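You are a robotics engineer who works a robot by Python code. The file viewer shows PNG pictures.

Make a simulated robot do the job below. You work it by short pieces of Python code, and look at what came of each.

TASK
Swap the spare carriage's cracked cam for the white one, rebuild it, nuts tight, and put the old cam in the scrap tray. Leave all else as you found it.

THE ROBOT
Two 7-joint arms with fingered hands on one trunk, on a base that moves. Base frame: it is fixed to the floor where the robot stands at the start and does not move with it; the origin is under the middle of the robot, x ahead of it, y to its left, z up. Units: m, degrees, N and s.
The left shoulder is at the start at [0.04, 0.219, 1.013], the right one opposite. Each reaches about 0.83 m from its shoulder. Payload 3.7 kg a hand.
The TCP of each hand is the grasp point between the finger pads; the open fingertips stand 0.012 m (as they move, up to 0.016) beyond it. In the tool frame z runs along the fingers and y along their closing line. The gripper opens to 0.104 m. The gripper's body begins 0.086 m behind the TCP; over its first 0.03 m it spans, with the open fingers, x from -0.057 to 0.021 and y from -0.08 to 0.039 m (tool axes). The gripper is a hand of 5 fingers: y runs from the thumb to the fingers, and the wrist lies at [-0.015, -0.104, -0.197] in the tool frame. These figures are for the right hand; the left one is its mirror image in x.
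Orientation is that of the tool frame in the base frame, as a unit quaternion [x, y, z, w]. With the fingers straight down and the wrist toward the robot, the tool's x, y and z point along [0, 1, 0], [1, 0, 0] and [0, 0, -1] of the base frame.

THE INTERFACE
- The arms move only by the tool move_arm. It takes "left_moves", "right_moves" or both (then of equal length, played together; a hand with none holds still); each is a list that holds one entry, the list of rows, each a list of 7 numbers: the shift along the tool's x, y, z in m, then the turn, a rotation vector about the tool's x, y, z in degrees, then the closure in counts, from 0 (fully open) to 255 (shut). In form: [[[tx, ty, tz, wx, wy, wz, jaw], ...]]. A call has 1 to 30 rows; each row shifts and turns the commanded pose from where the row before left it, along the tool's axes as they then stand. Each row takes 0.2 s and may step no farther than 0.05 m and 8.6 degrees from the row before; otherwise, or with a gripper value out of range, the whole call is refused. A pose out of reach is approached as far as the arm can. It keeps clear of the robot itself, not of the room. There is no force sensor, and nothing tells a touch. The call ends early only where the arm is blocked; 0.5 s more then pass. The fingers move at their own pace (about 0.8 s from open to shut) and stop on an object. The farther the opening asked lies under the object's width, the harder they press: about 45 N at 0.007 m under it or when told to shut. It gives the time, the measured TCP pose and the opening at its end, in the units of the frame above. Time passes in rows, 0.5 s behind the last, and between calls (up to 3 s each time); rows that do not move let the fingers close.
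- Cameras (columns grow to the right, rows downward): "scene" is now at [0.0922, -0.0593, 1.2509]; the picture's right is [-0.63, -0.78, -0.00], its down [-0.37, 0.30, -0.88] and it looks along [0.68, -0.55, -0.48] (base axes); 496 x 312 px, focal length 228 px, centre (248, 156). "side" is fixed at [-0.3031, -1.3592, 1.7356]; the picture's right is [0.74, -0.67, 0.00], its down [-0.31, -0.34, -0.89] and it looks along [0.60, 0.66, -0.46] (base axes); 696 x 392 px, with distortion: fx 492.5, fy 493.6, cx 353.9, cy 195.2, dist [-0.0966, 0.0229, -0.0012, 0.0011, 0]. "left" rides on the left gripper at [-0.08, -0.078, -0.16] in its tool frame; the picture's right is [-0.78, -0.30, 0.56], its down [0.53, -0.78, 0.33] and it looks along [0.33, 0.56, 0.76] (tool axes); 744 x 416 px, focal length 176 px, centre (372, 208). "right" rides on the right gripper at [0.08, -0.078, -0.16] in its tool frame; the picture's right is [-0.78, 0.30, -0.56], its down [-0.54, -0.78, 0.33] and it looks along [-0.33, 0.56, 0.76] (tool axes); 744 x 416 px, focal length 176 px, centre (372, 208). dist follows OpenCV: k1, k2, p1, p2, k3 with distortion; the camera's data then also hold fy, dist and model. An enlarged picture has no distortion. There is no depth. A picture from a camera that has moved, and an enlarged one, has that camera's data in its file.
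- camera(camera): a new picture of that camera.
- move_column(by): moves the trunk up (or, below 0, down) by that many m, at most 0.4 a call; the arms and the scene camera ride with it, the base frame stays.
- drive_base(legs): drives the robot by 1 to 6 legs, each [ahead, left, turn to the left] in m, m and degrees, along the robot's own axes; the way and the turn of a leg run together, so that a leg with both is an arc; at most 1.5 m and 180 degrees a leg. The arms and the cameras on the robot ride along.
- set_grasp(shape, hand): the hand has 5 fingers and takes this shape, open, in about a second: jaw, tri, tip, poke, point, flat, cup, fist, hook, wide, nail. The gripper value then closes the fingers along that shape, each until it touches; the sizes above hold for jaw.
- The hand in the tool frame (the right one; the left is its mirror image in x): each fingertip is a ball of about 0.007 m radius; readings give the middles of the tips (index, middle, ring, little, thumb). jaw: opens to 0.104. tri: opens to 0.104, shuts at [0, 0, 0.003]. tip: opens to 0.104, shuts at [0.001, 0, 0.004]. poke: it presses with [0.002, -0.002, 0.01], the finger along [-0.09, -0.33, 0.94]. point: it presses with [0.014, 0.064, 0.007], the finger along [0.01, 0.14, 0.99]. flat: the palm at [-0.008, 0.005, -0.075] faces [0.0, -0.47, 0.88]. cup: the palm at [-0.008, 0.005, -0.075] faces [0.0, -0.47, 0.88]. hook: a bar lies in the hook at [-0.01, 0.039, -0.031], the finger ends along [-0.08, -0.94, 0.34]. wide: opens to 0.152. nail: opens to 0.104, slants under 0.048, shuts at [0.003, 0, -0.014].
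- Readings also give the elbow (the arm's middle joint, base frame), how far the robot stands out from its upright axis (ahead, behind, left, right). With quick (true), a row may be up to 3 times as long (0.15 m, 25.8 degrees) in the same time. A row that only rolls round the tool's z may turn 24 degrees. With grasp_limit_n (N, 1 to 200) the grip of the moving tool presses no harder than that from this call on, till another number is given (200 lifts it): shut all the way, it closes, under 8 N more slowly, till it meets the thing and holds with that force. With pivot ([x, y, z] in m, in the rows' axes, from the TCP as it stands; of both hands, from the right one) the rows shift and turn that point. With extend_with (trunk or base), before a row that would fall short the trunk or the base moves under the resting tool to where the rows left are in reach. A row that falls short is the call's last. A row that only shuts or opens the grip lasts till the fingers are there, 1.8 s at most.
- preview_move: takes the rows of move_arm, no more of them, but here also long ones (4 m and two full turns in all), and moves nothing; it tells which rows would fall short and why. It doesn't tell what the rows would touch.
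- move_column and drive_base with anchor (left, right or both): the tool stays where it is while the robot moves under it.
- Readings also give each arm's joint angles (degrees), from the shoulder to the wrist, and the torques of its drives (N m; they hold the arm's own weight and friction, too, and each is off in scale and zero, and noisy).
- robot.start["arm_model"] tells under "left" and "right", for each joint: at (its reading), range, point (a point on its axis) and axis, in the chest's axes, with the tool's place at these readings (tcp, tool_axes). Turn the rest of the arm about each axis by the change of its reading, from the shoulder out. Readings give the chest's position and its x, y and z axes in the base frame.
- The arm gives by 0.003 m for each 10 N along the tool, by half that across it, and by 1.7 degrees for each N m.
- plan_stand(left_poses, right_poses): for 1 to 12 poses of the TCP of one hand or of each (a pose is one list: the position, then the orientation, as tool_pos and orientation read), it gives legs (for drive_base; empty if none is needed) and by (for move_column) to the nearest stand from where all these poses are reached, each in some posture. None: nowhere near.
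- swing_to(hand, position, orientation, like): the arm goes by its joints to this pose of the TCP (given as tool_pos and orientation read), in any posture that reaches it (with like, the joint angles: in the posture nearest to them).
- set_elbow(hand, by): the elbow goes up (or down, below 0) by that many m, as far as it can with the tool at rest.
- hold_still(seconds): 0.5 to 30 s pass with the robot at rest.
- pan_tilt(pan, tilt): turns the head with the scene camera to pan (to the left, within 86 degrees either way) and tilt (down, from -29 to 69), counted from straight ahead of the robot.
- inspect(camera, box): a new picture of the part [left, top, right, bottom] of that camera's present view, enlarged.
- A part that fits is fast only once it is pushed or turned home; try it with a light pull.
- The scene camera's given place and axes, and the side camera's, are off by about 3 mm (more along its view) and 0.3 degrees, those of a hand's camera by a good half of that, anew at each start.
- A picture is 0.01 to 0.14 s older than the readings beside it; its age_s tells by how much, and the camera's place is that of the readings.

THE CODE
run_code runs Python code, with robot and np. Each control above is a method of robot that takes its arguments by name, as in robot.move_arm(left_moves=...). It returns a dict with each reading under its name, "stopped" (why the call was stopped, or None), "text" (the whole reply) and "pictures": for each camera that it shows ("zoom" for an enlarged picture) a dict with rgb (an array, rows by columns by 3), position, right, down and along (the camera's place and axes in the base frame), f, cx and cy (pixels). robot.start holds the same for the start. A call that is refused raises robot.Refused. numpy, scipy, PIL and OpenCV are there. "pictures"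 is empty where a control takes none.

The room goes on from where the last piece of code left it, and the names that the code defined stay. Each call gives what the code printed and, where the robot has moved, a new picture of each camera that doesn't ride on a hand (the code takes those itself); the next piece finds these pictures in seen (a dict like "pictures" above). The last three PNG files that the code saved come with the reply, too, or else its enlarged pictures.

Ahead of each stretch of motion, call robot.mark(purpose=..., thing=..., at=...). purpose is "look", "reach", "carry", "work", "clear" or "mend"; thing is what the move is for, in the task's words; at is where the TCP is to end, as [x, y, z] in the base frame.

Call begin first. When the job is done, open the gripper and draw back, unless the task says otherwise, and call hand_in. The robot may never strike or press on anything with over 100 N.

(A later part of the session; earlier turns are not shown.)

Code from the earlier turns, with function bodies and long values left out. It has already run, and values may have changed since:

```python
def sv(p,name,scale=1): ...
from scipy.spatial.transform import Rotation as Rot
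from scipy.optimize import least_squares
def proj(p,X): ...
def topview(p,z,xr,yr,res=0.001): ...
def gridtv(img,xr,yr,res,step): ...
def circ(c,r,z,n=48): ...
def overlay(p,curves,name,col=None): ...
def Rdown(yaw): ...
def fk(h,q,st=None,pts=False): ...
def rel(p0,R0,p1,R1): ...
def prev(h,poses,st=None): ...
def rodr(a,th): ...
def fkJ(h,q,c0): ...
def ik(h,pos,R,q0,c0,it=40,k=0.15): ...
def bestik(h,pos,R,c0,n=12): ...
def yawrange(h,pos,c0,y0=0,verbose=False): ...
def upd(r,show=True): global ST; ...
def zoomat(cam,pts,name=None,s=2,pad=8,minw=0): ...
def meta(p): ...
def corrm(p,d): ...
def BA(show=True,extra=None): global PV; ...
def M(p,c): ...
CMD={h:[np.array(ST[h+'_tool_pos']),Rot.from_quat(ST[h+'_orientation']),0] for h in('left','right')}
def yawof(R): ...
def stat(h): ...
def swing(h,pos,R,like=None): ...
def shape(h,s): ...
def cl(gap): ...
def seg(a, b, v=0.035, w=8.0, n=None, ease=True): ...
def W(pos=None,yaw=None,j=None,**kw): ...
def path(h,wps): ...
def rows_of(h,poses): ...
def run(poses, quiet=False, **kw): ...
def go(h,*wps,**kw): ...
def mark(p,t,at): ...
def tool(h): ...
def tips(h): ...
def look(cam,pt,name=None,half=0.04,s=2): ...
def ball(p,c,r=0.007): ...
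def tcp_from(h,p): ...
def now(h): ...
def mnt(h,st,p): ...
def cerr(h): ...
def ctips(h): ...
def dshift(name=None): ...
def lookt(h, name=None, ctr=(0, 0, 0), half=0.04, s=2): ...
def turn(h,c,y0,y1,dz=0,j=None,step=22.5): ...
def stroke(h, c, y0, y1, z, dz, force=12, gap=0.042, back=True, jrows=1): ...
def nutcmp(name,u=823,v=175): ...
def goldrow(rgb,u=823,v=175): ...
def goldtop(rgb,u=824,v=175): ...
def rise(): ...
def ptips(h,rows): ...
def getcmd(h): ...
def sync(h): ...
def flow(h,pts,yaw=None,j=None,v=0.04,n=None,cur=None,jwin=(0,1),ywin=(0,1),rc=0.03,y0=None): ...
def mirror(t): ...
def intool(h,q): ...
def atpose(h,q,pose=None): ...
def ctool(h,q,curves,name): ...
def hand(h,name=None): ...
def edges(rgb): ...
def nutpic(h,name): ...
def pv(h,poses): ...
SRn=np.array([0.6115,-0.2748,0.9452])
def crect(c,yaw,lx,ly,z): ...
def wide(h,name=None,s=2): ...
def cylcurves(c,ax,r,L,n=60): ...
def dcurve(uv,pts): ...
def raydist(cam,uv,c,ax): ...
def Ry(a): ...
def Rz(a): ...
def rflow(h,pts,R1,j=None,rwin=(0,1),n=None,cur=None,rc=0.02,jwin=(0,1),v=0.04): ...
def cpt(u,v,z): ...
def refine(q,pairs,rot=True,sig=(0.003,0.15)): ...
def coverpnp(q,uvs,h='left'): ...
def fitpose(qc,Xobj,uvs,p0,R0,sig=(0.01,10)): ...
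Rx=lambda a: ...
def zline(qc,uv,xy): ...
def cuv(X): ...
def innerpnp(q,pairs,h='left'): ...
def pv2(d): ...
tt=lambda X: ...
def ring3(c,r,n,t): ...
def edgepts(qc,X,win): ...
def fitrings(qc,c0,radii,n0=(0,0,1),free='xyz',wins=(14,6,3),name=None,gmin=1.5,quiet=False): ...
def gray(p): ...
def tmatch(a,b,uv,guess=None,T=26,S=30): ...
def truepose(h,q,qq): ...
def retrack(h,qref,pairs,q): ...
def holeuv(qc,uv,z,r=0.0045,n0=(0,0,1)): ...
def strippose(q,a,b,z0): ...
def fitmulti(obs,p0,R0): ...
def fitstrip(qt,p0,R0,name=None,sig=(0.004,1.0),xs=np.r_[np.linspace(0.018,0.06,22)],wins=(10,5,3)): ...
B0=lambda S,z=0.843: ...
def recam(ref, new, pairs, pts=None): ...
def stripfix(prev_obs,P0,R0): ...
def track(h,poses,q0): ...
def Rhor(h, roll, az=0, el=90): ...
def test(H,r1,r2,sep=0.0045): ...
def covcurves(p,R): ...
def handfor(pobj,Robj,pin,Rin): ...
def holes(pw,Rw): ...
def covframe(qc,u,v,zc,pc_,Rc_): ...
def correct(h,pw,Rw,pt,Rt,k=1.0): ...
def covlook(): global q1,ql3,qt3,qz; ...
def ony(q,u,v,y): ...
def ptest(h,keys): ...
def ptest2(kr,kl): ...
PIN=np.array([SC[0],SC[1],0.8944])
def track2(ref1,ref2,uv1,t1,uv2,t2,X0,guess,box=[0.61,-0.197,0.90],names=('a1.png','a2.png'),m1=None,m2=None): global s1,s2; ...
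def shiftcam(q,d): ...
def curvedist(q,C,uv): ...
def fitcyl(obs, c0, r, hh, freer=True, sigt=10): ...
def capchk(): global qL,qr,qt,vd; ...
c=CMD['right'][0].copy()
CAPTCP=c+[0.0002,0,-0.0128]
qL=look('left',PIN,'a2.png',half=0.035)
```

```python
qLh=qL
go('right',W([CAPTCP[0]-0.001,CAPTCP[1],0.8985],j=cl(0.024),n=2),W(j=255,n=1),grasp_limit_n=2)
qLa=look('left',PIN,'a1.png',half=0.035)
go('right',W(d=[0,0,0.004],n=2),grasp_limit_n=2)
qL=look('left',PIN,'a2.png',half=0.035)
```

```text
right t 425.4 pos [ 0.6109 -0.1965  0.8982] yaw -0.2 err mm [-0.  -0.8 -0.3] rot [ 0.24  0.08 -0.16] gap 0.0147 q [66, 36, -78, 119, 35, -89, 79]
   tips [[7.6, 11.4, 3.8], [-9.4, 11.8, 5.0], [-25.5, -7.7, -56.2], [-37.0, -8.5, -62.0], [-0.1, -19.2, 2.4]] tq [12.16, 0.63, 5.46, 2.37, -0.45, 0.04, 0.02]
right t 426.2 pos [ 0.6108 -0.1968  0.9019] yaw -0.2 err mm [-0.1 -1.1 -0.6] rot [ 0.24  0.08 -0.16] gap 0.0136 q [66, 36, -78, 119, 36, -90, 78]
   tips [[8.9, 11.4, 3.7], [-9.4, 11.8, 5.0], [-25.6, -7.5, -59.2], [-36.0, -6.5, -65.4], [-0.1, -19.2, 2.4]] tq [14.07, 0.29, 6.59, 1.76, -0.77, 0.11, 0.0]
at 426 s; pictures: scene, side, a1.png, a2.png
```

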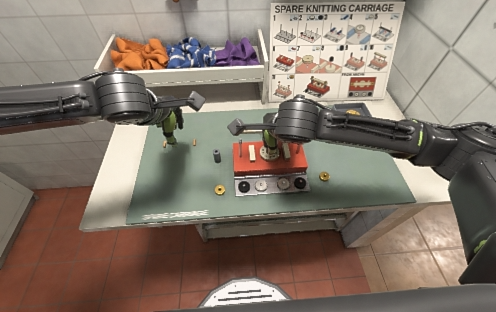

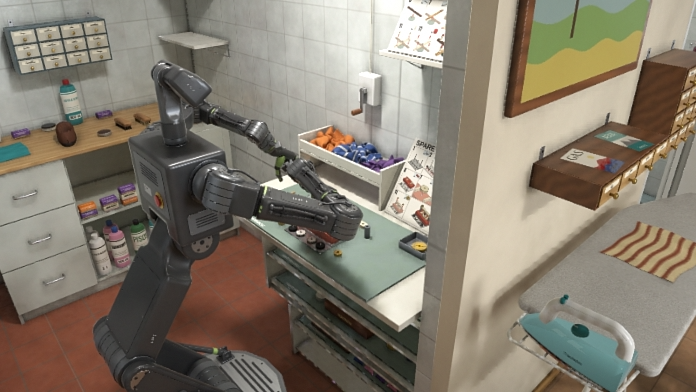

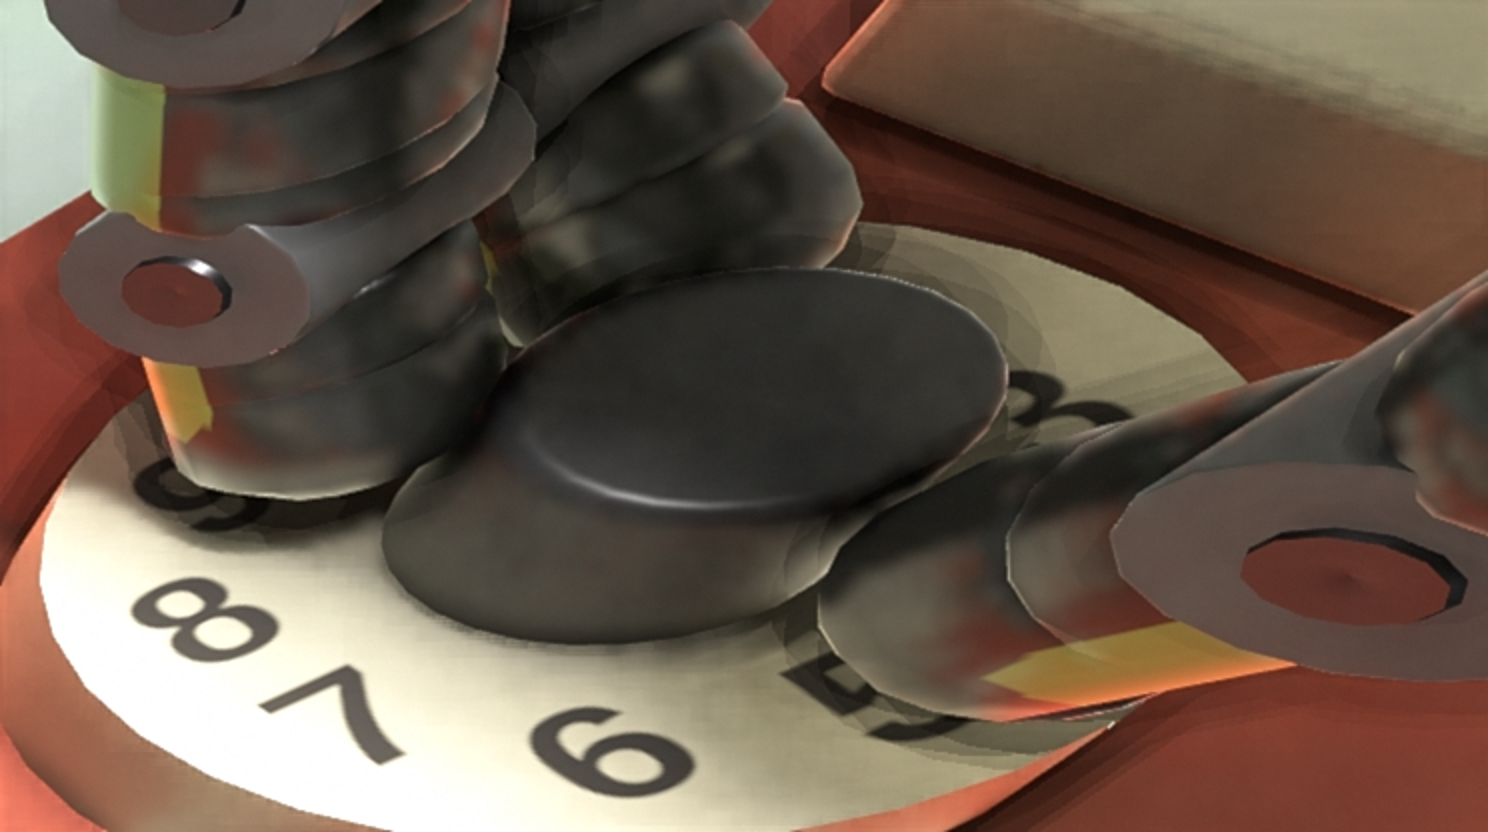

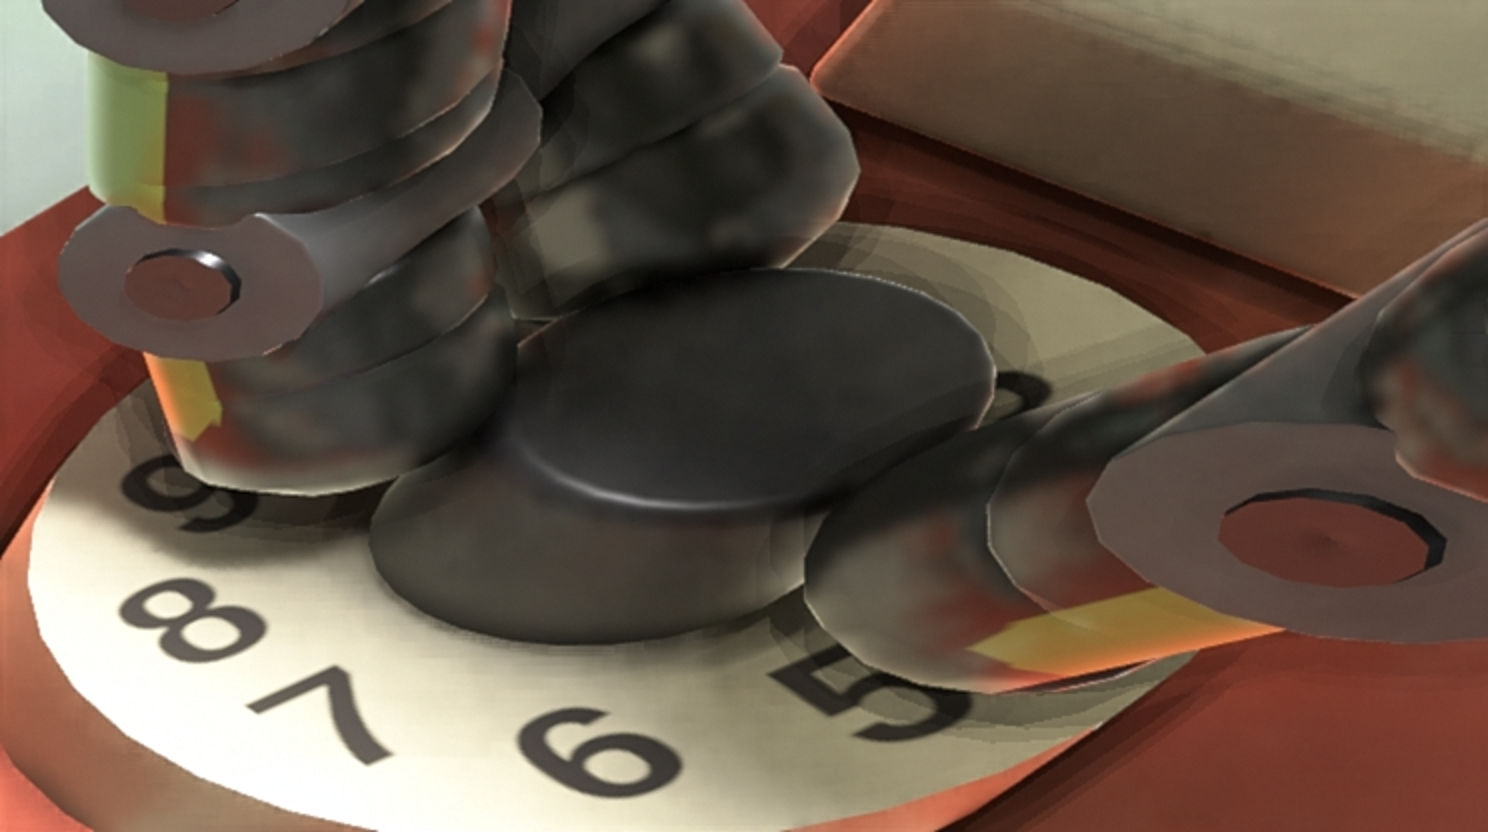

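```python
c=CMD['right'][0].copy()
mark('clear','black cap',[c[0],c[1],0.975])
pr=path('right',[W(j=cl(0.04),n=1),W([c[0],c[1],0.935],n=1)])
run({'right':pr},quiet=True,grasp_limit_n=14)
mark('reach','right spacer',[0.6968,-0.3276,0.864])
pr=flow('right',[[c[0],c[1],0.985],[0.696,-0.3276,0.975],[0.696,-0.3276,0.893]],yaw=0,rc=0.03)
print(np.round([x[0] for x in pr],3))
if pv('right',pr): run({'right':pr})
qr=hand('right'); qt=intool('right',qr)
vs=fitrings(qt,np.array([0,0,0.017]),[0.01,0.0044],free='xy',wins=(36,14,5),gmin=0.6,name='a3.png')
q1=look('scene',[0.61,-0.197,0.90],'a1.png',half=0.1); q2=look('side',[0.61,-0.197,0.90],'a2.png',half=0.08)
```

```text
[[ 0.611 -0.196  0.951]
 [ 0.615 -0.201  0.976]
 [ 0.632 -0.228  0.983]
 [ 0.652 -0.259  0.98 ]
 [ 0.673 -0.292  0.978]
 [ 0.692 -0.322  0.967]
 [ 0.696 -0.328  0.936]
 [ 0.696 -0.328  0.909]
 [ 0.696 -0.328  0.893]]
right t 431.5 pos [ 0.6942 -0.3262  0.8935] yaw -0.2 err mm [-1.8  1.4  0.5] rot [ 0.41  0.08 -0.16] gap 0.0388 q [64, 50, -72, 104, 44, -70, 56]
   tips [[8.7, 27.4, 4.0], [-9.3, 27.1, 3.9], [-25.3, -6.9, -56.6], [-37.1, -8.4, -61.7], [-0.3, -27.8, 2.8]] tq [13.15, 3.02, 6.38, 1.41, -0.64, 0.5, -0.02]
centre mm [-1.3  0.4 17. ] tilt [0. 0.] r 10.0 inl 171 / 177
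at 431 s; pictures: scene, side, a3.png, a1.png, a2.png
```

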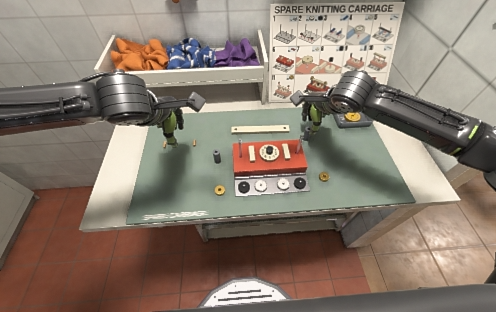

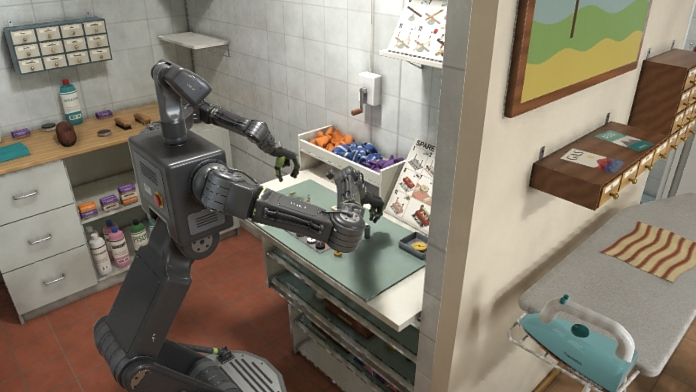

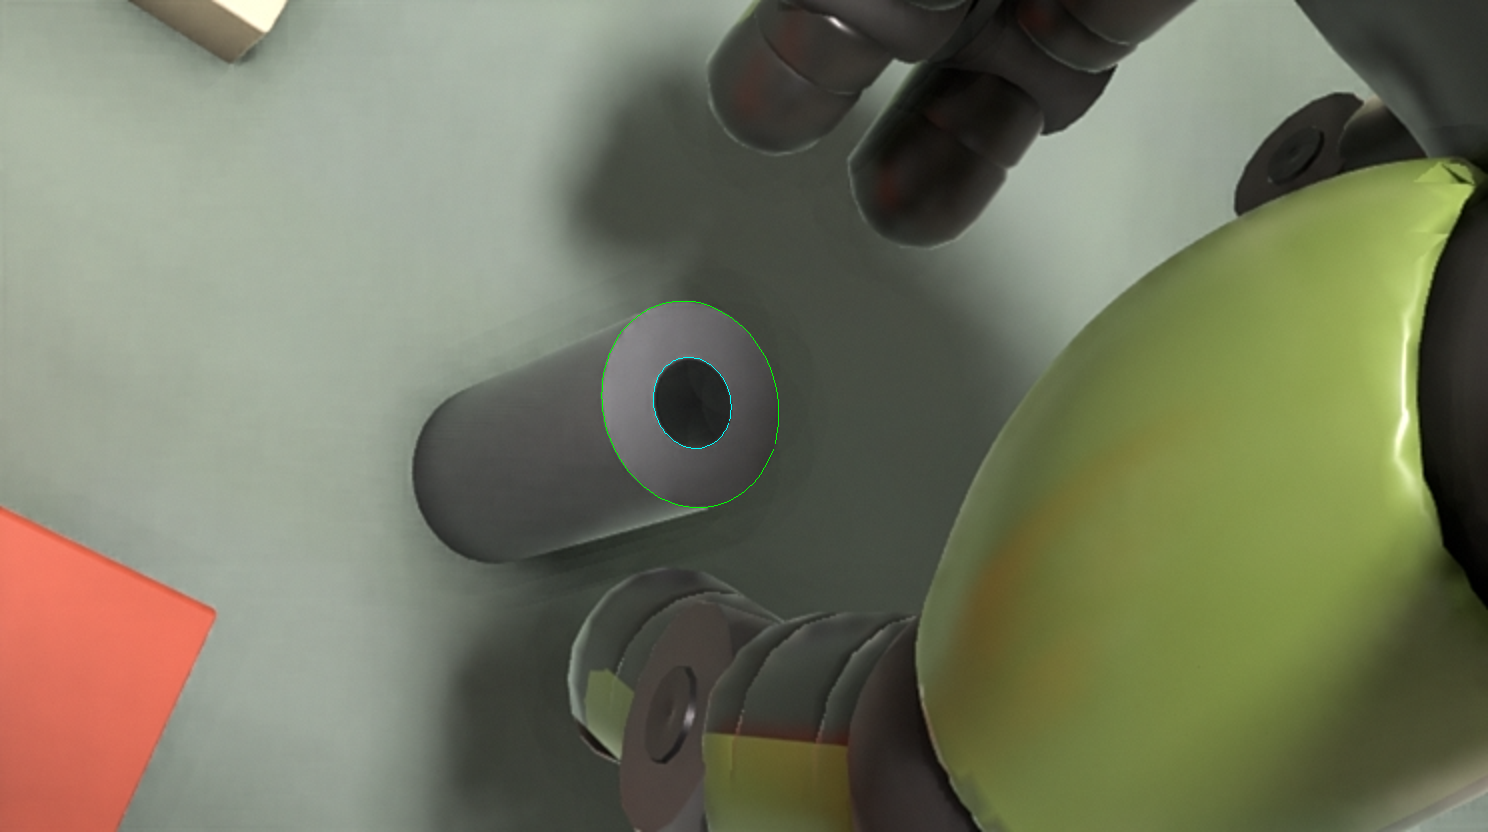

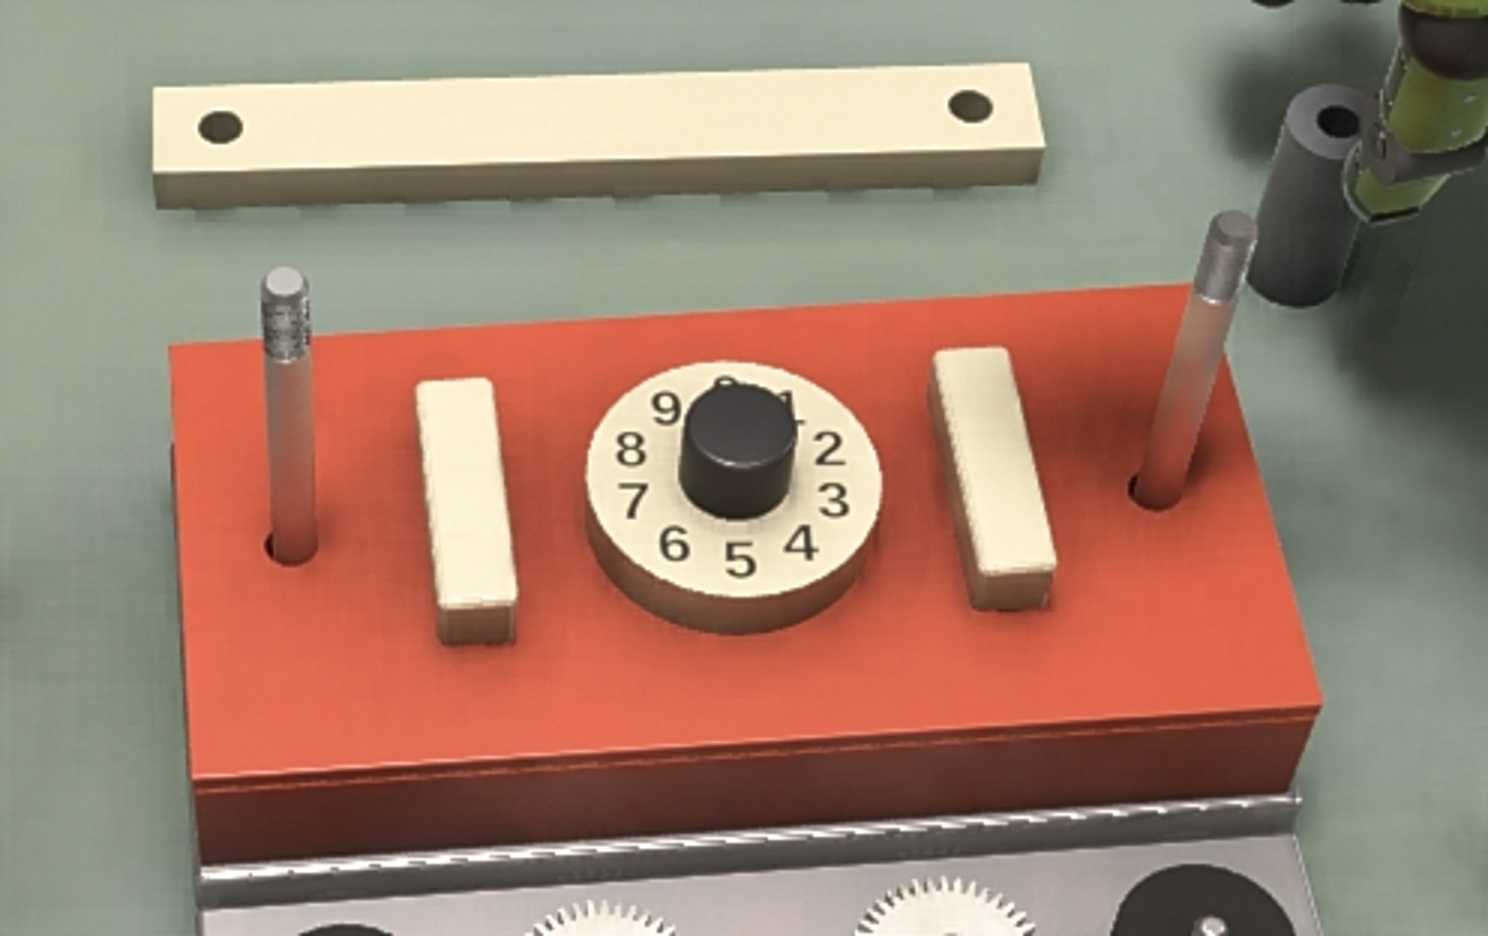

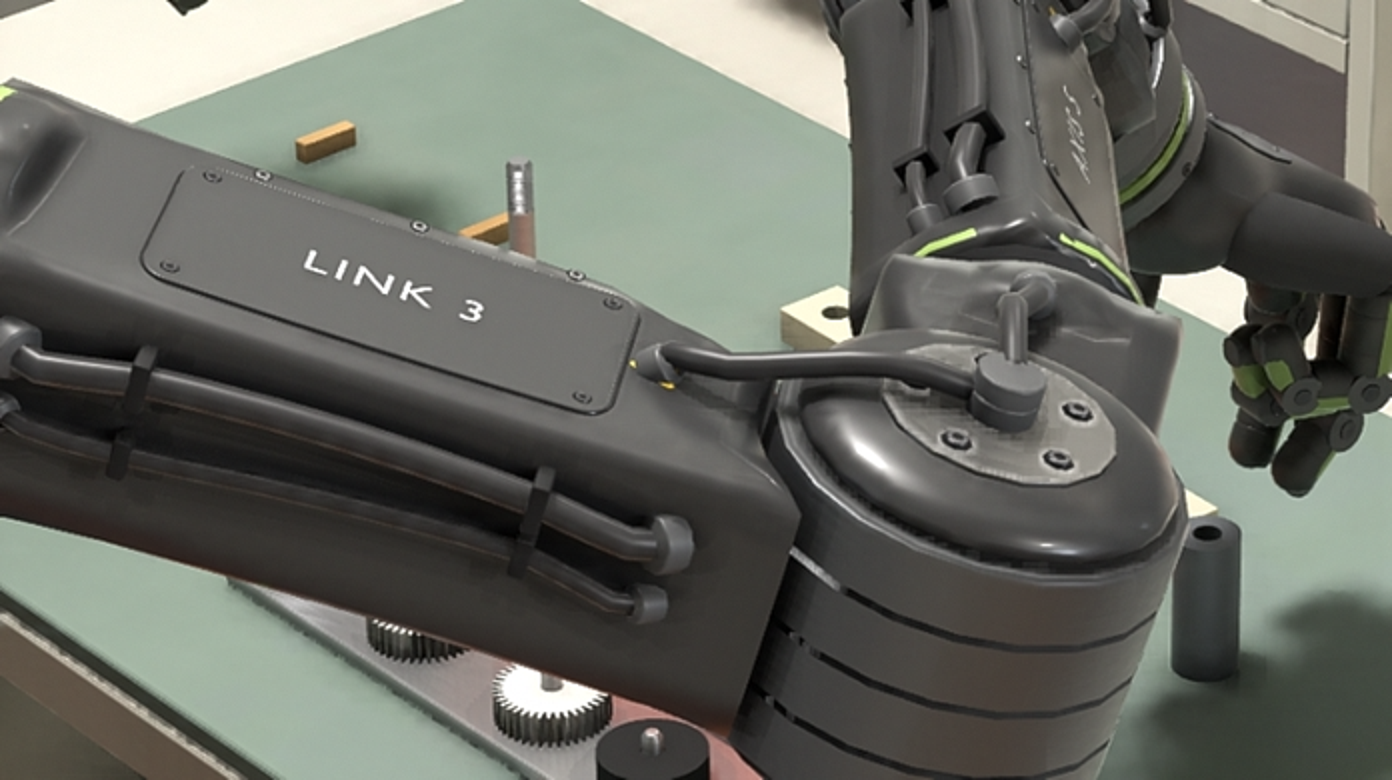

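```python
go('right',W(d=[0.002,-0.0008,-0.032],j=cl(0.036),n=2))
qr=hand('right'); qt=intool('right',qr)
vs=fitrings(qt,np.array([0,-0.002,-0.015]),[0.01,0.0044],free='xy',wins=(30,14,5),gmin=0.6,name='a3.png')
```

```text
right t 432.4 pos [ 0.6986 -0.3282  0.8606] yaw -0.2 err mm [ 0.6  0.2 -0.4] rot [ 0.41  0.08 -0.16] gap 0.0349 q [61, 49, -72, 101, 41, -66, 57]
   tips [[8.8, 25.0, 4.5], [-8.9, 24.8, 4.2], [-25.2, -7.2, -55.0], [-37.1, -8.4, -61.7], [0.2, -25.5, 3.7]] tq [13.15, 2.49, 6.29, 1.8, -0.68, 0.44, 0.07]
centre mm [  1.8  -3.7 -15. ] tilt [0. 0.] r 10.0 inl 134 / 178
at 432 s; pictures: scene, side, a3.png
```

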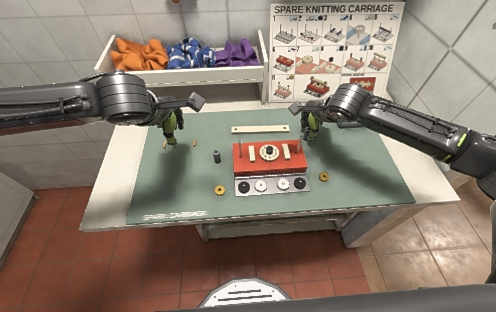

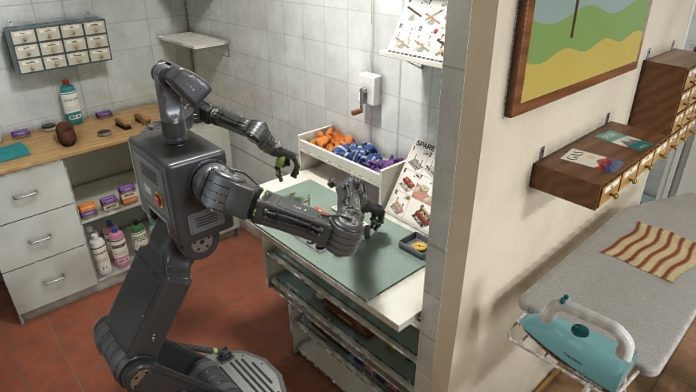

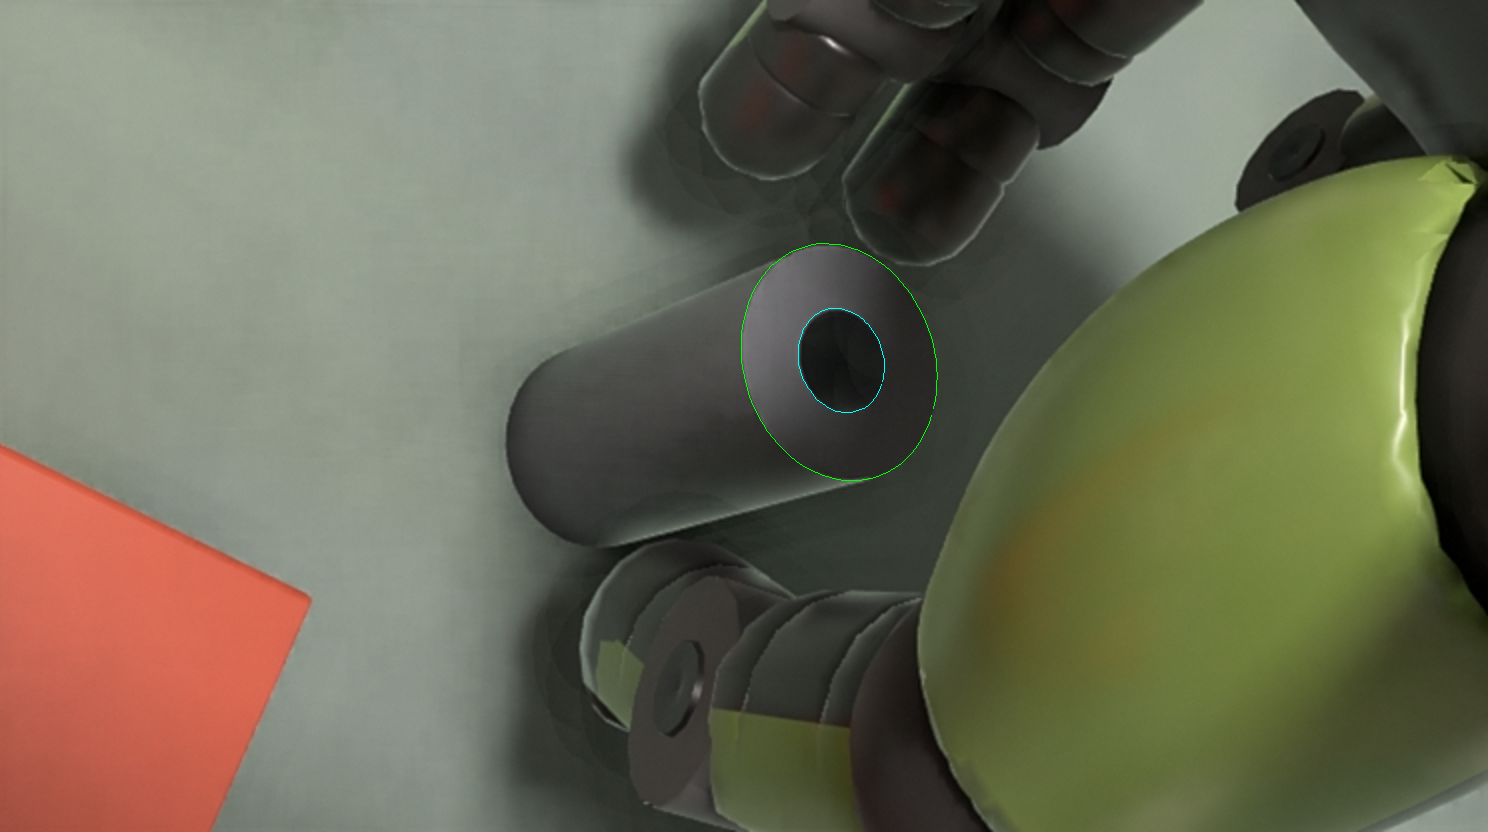

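```python
go('right',W(d=[-0.0008,0.001,0],j=cl(0.030),n=1),W(j=255,n=1),W(n=2),grasp_limit_n=13)
mark('carry','right spacer',[SRn[0],SRn[1],0.902])
go('right',W(d=[0,0,0.008],n=1),W(d=[0,0,0.03],n=1),grasp_limit_n=13)
qr=hand('right'); qt=intool('right',qr)
vs=fitrings(qt,np.array([0,-0.002,-0.015]),[0.01,0.0044],free='xy',wins=(30,14,5),gmin=0.6)
ctool('right',qr,[circ(vs[:2],0.01,-0.015),circ(vs[:2],0.0044,-0.015),circ(vs[:2],0.01,0.030)],'a3.png')
q1=look('scene',CMD['right'][0],'a1.png',half=0.05); q2=look('side',CMD['right'][0],'a2.png',half=0.04)
```

```text
right t 434.3 pos [ 0.6953 -0.326   0.8625] yaw -0.2 err mm [-1.9  1.4  1.5] rot [ 0.41  0.08 -0.16] gap 0.0124 q [61, 49, -72, 101, 40, -66, 57]
   tips [[9.4, 13.4, 3.9], [-9.0, 12.8, 3.8], [-25.0, -7.8, -60.4], [-36.1, -8.4, -66.2], [-1.3, -14.1, 3.1]] tq [13.31, 2.72, 6.32, 1.94, -0.56, 0.38, 0.03]
right t 435.3 pos [ 0.6971 -0.3271  0.8993] yaw -0.2 err mm [-0.1  0.3  0.3] rot [ 0.41  0.08 -0.16] gap 0.0128 q [66, 50, -72, 104, 45, -70, 56]
   tips [[9.4, 13.4, 3.9], [-9.7, 12.5, 2.8], [-25.1, -4.5, -66.0], [-37.8, -6.3, -70.9], [0.6, -13.4, 2.9]] tq [13.24, 2.31, 6.39, 1.31, -0.51, 0.44, 0.01]
centre mm [ -0.3  -2.7 -15. ] tilt [0. 0.] r 10.0 inl 15 / 50
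at 435 s; pictures: scene, side, a3.png, a1.png, a2.png
```

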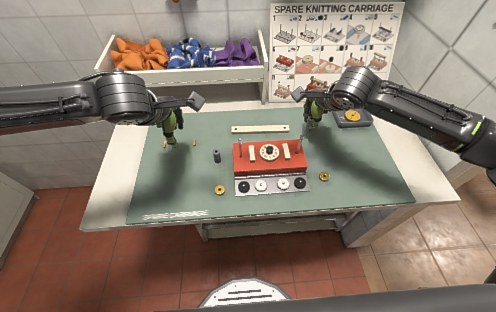

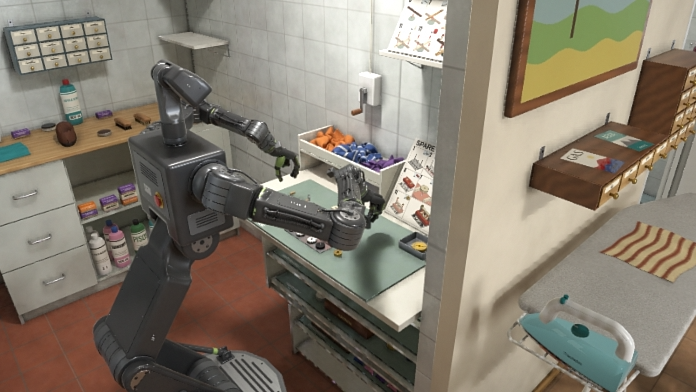

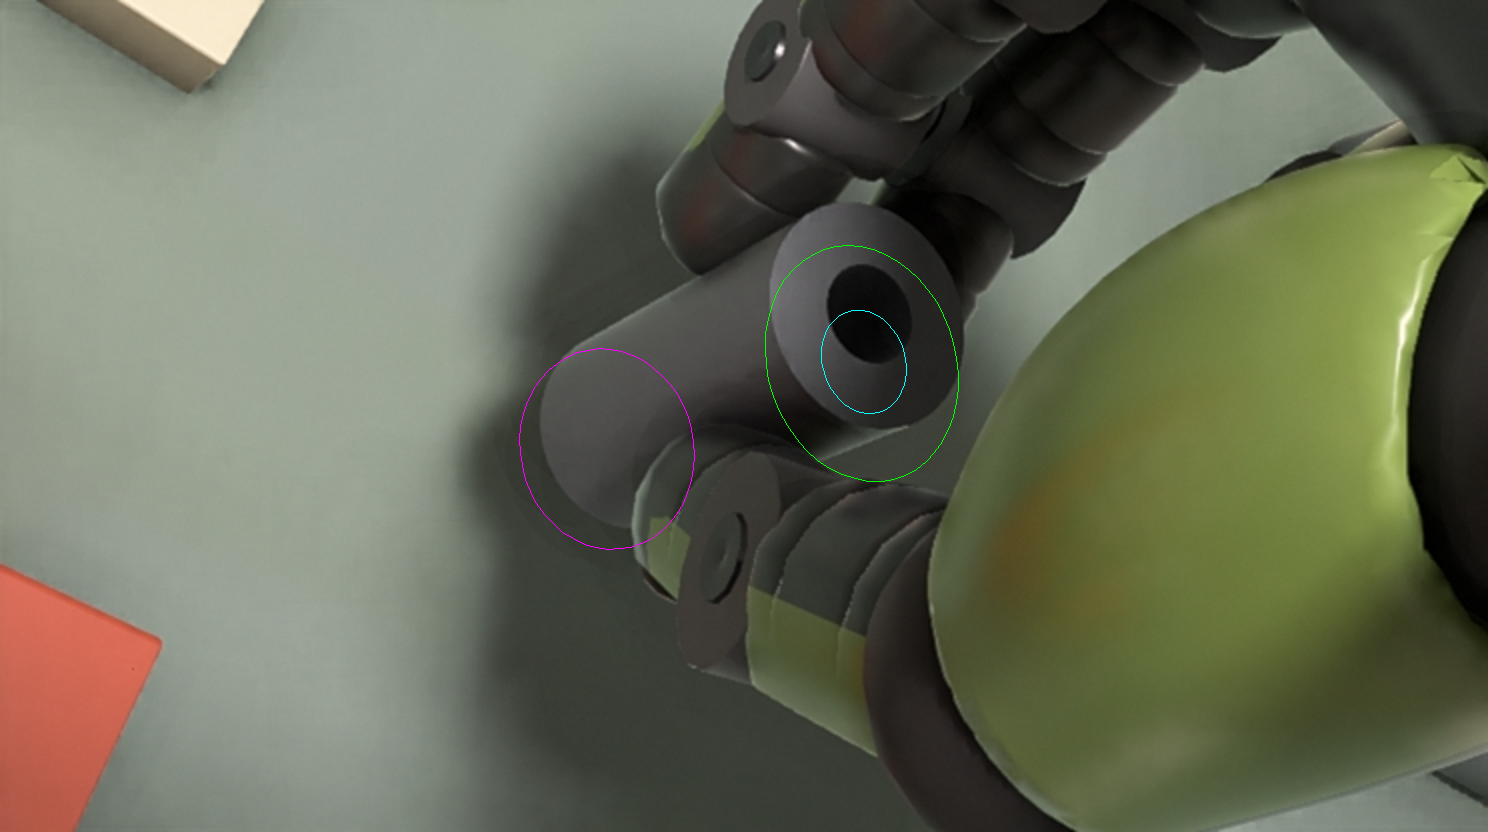

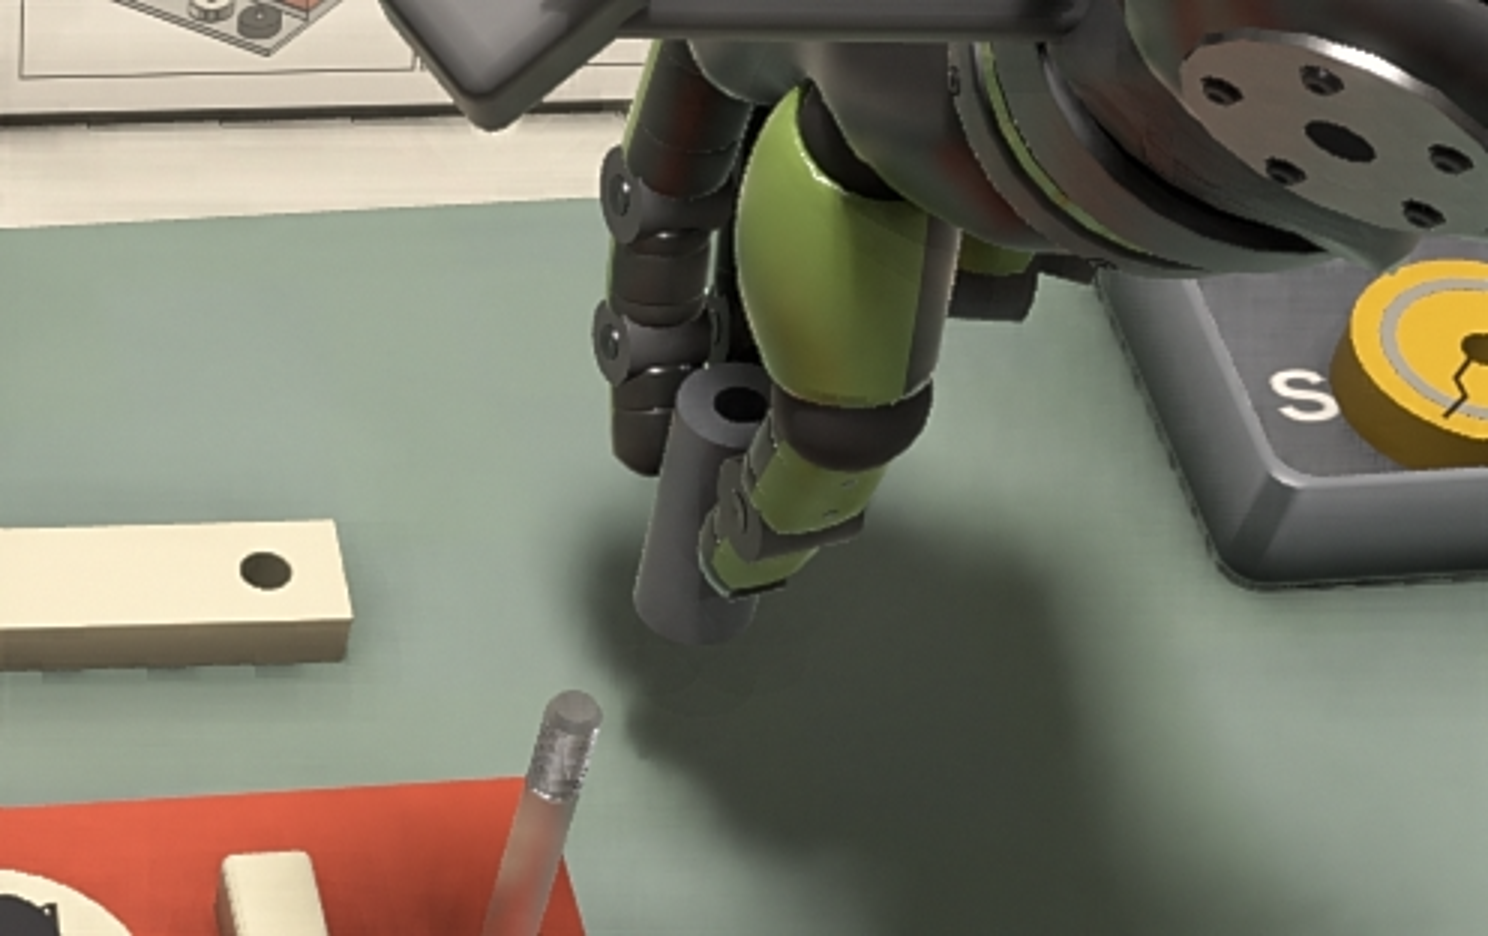

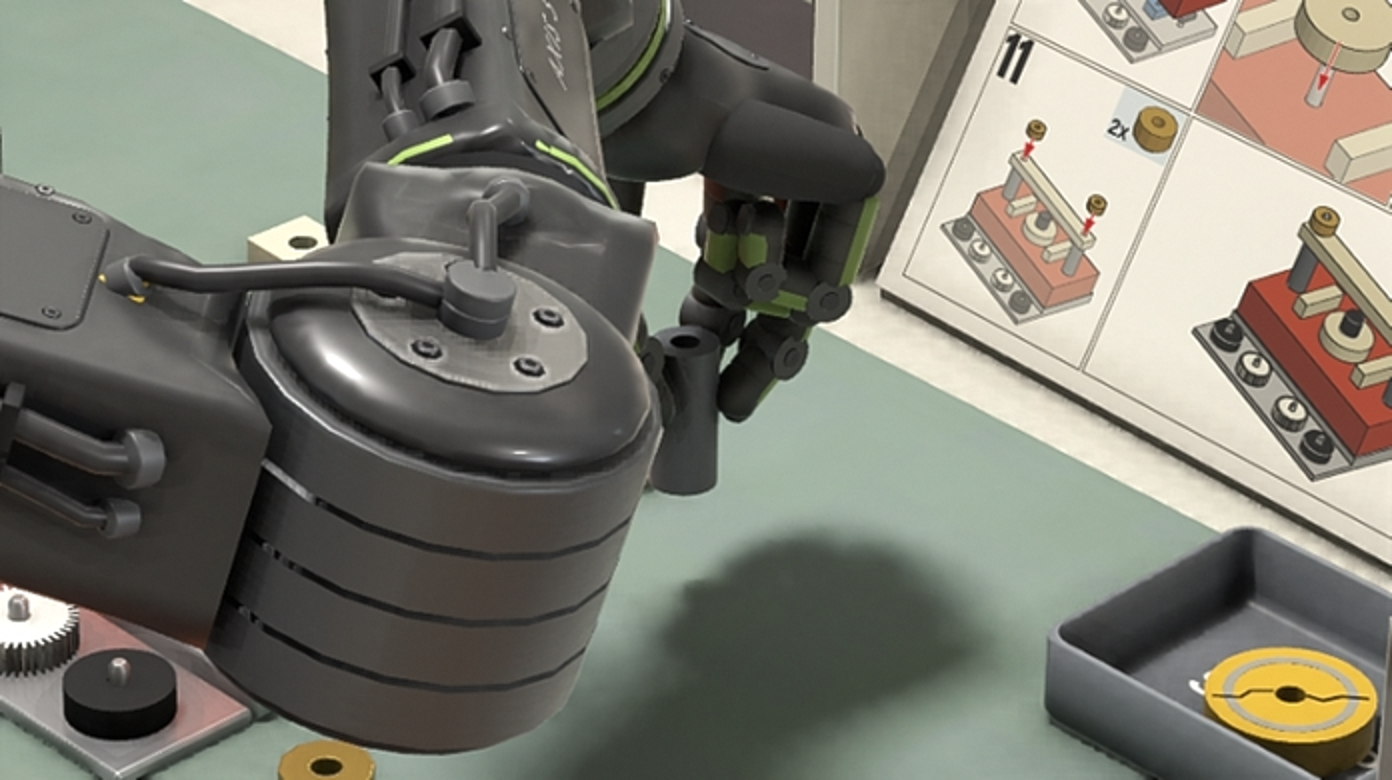

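```python
TT=np.linspace(0,2*np.pi,181)
def tube(v,r=0.01,rh=0.0044,hh=0.045):
    # tool frame: v = top centre, axis tilt (rotvec x,y); the axis runs from the top along +z
    n=Rot.from_rotvec([v[3],v[4],0]).apply([0,0,1.]); return {'t':ring3(v[:3],r,n,TT),'h':ring3(v[:3],rh,n,TT),'b':ring3(v[:3]+n*hh,r,n,TT)},n
def fittube(qt,pts,v0,ztop=None,sz=0.001,**kw):
    ztop=v0[2] if ztop is None else ztop
    def f(v):
        C,n=tube(v,**kw); return np.r_[[curvedist(qt,C[k],np.array(u,float)) for k in pts for u in pts[k]],(v[2]-ztop)/sz]
    s=least_squares(f,np.array(v0,float),x_scale=1e-3); v=s.x; C,n=tube(v,**kw)
    print('top',(v[:3]*1000).round(1),'bottom',((v[:3]+n*kw.get('hh',0.045))*1000).round(1),'tilt',np.degrees(v[3:5]).round(1),'rms',np.sqrt((s.fun[:-1]**2).mean()).round(2)); return v
def autotube(qt,v0,wins=(10,5,3),gmin=0.5,name=None,sz=0.0007,ztop=None,**kw):
    v=np.array(v0,float); ztop=v[2] if ztop is None else ztop
    for win in wins:
        C,n=tube(v,**kw); E={}
        for k in C:
            X=C[k][:-1:2]; e,nr,w=edgepts(qt,X,win); ok=w>gmin
            if k=='b':
                cb_=v[:3]+n*kw.get('hh',0.045); ok&=((X-cb_)*(qt['position']-X)).sum(1)>0
            E[k]=(e,nr,ok)
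        def f(u):
            C,n=tube(u,**kw); return np.r_[np.concatenate([((proj(qt,C[k][:-1:2])-E[k][0])*E[k][1]).sum(1)[E[k][2]] for k in C]),3*(u[2]-ztop)/sz]
        s=least_squares(f,v,loss='cauchy',f_scale=1.0,x_scale=1e-3); v=s.x
    C,n=tube(v,**kw)
    print('top',(v[:3]*1000).round(1),'bottom',((v[:3]+n*kw.get('hh',0.045))*1000).round(1),'tilt',np.degrees(v[3:5]).round(1),'inl',int((np.abs(s.fun)<1.2).sum()),'/',len(s.fun))
    if name: overlay(qt,list(C.values()),name)
    return v
pts={'t':[(770,290),(790,228),(850,202),(910,222),(955,285),(964,335),(945,398),(885,430),(820,405),(785,358)],'h':[(827,305),(862,264),(911,318),(880,363)],'b':[(541,415),(550,375),(575,347),(548,460),(585,510),(628,527)]}
vt=fittube(qt,pts,[0,0,-0.015,0,0])
vt=autotube(qt,vt,wins=(4,3),name='a3.png')
def toworld(h,v,**kw):
    C,n=tube(v,**kw); return [CMD[h][0]+CMD[h][1].apply(c) for c in C.values()]
overlay(q2,toworld('right',vt),'a2.png'); overlay(q1,toworld('right',vt),'a1.png')
```

```text
top [  0.6   1.7 -14.7] bottom [-1.7  0.4 30.3] tilt [ 1.7 -2.9] rms 0.72
top [  0.3   1.9 -14.3] bottom [-1.8  0.4 30.6] tilt [ 2.  -2.8] inl 215 / 217
at 435 s; pictures: a3.png, a2.png, a1.png
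```

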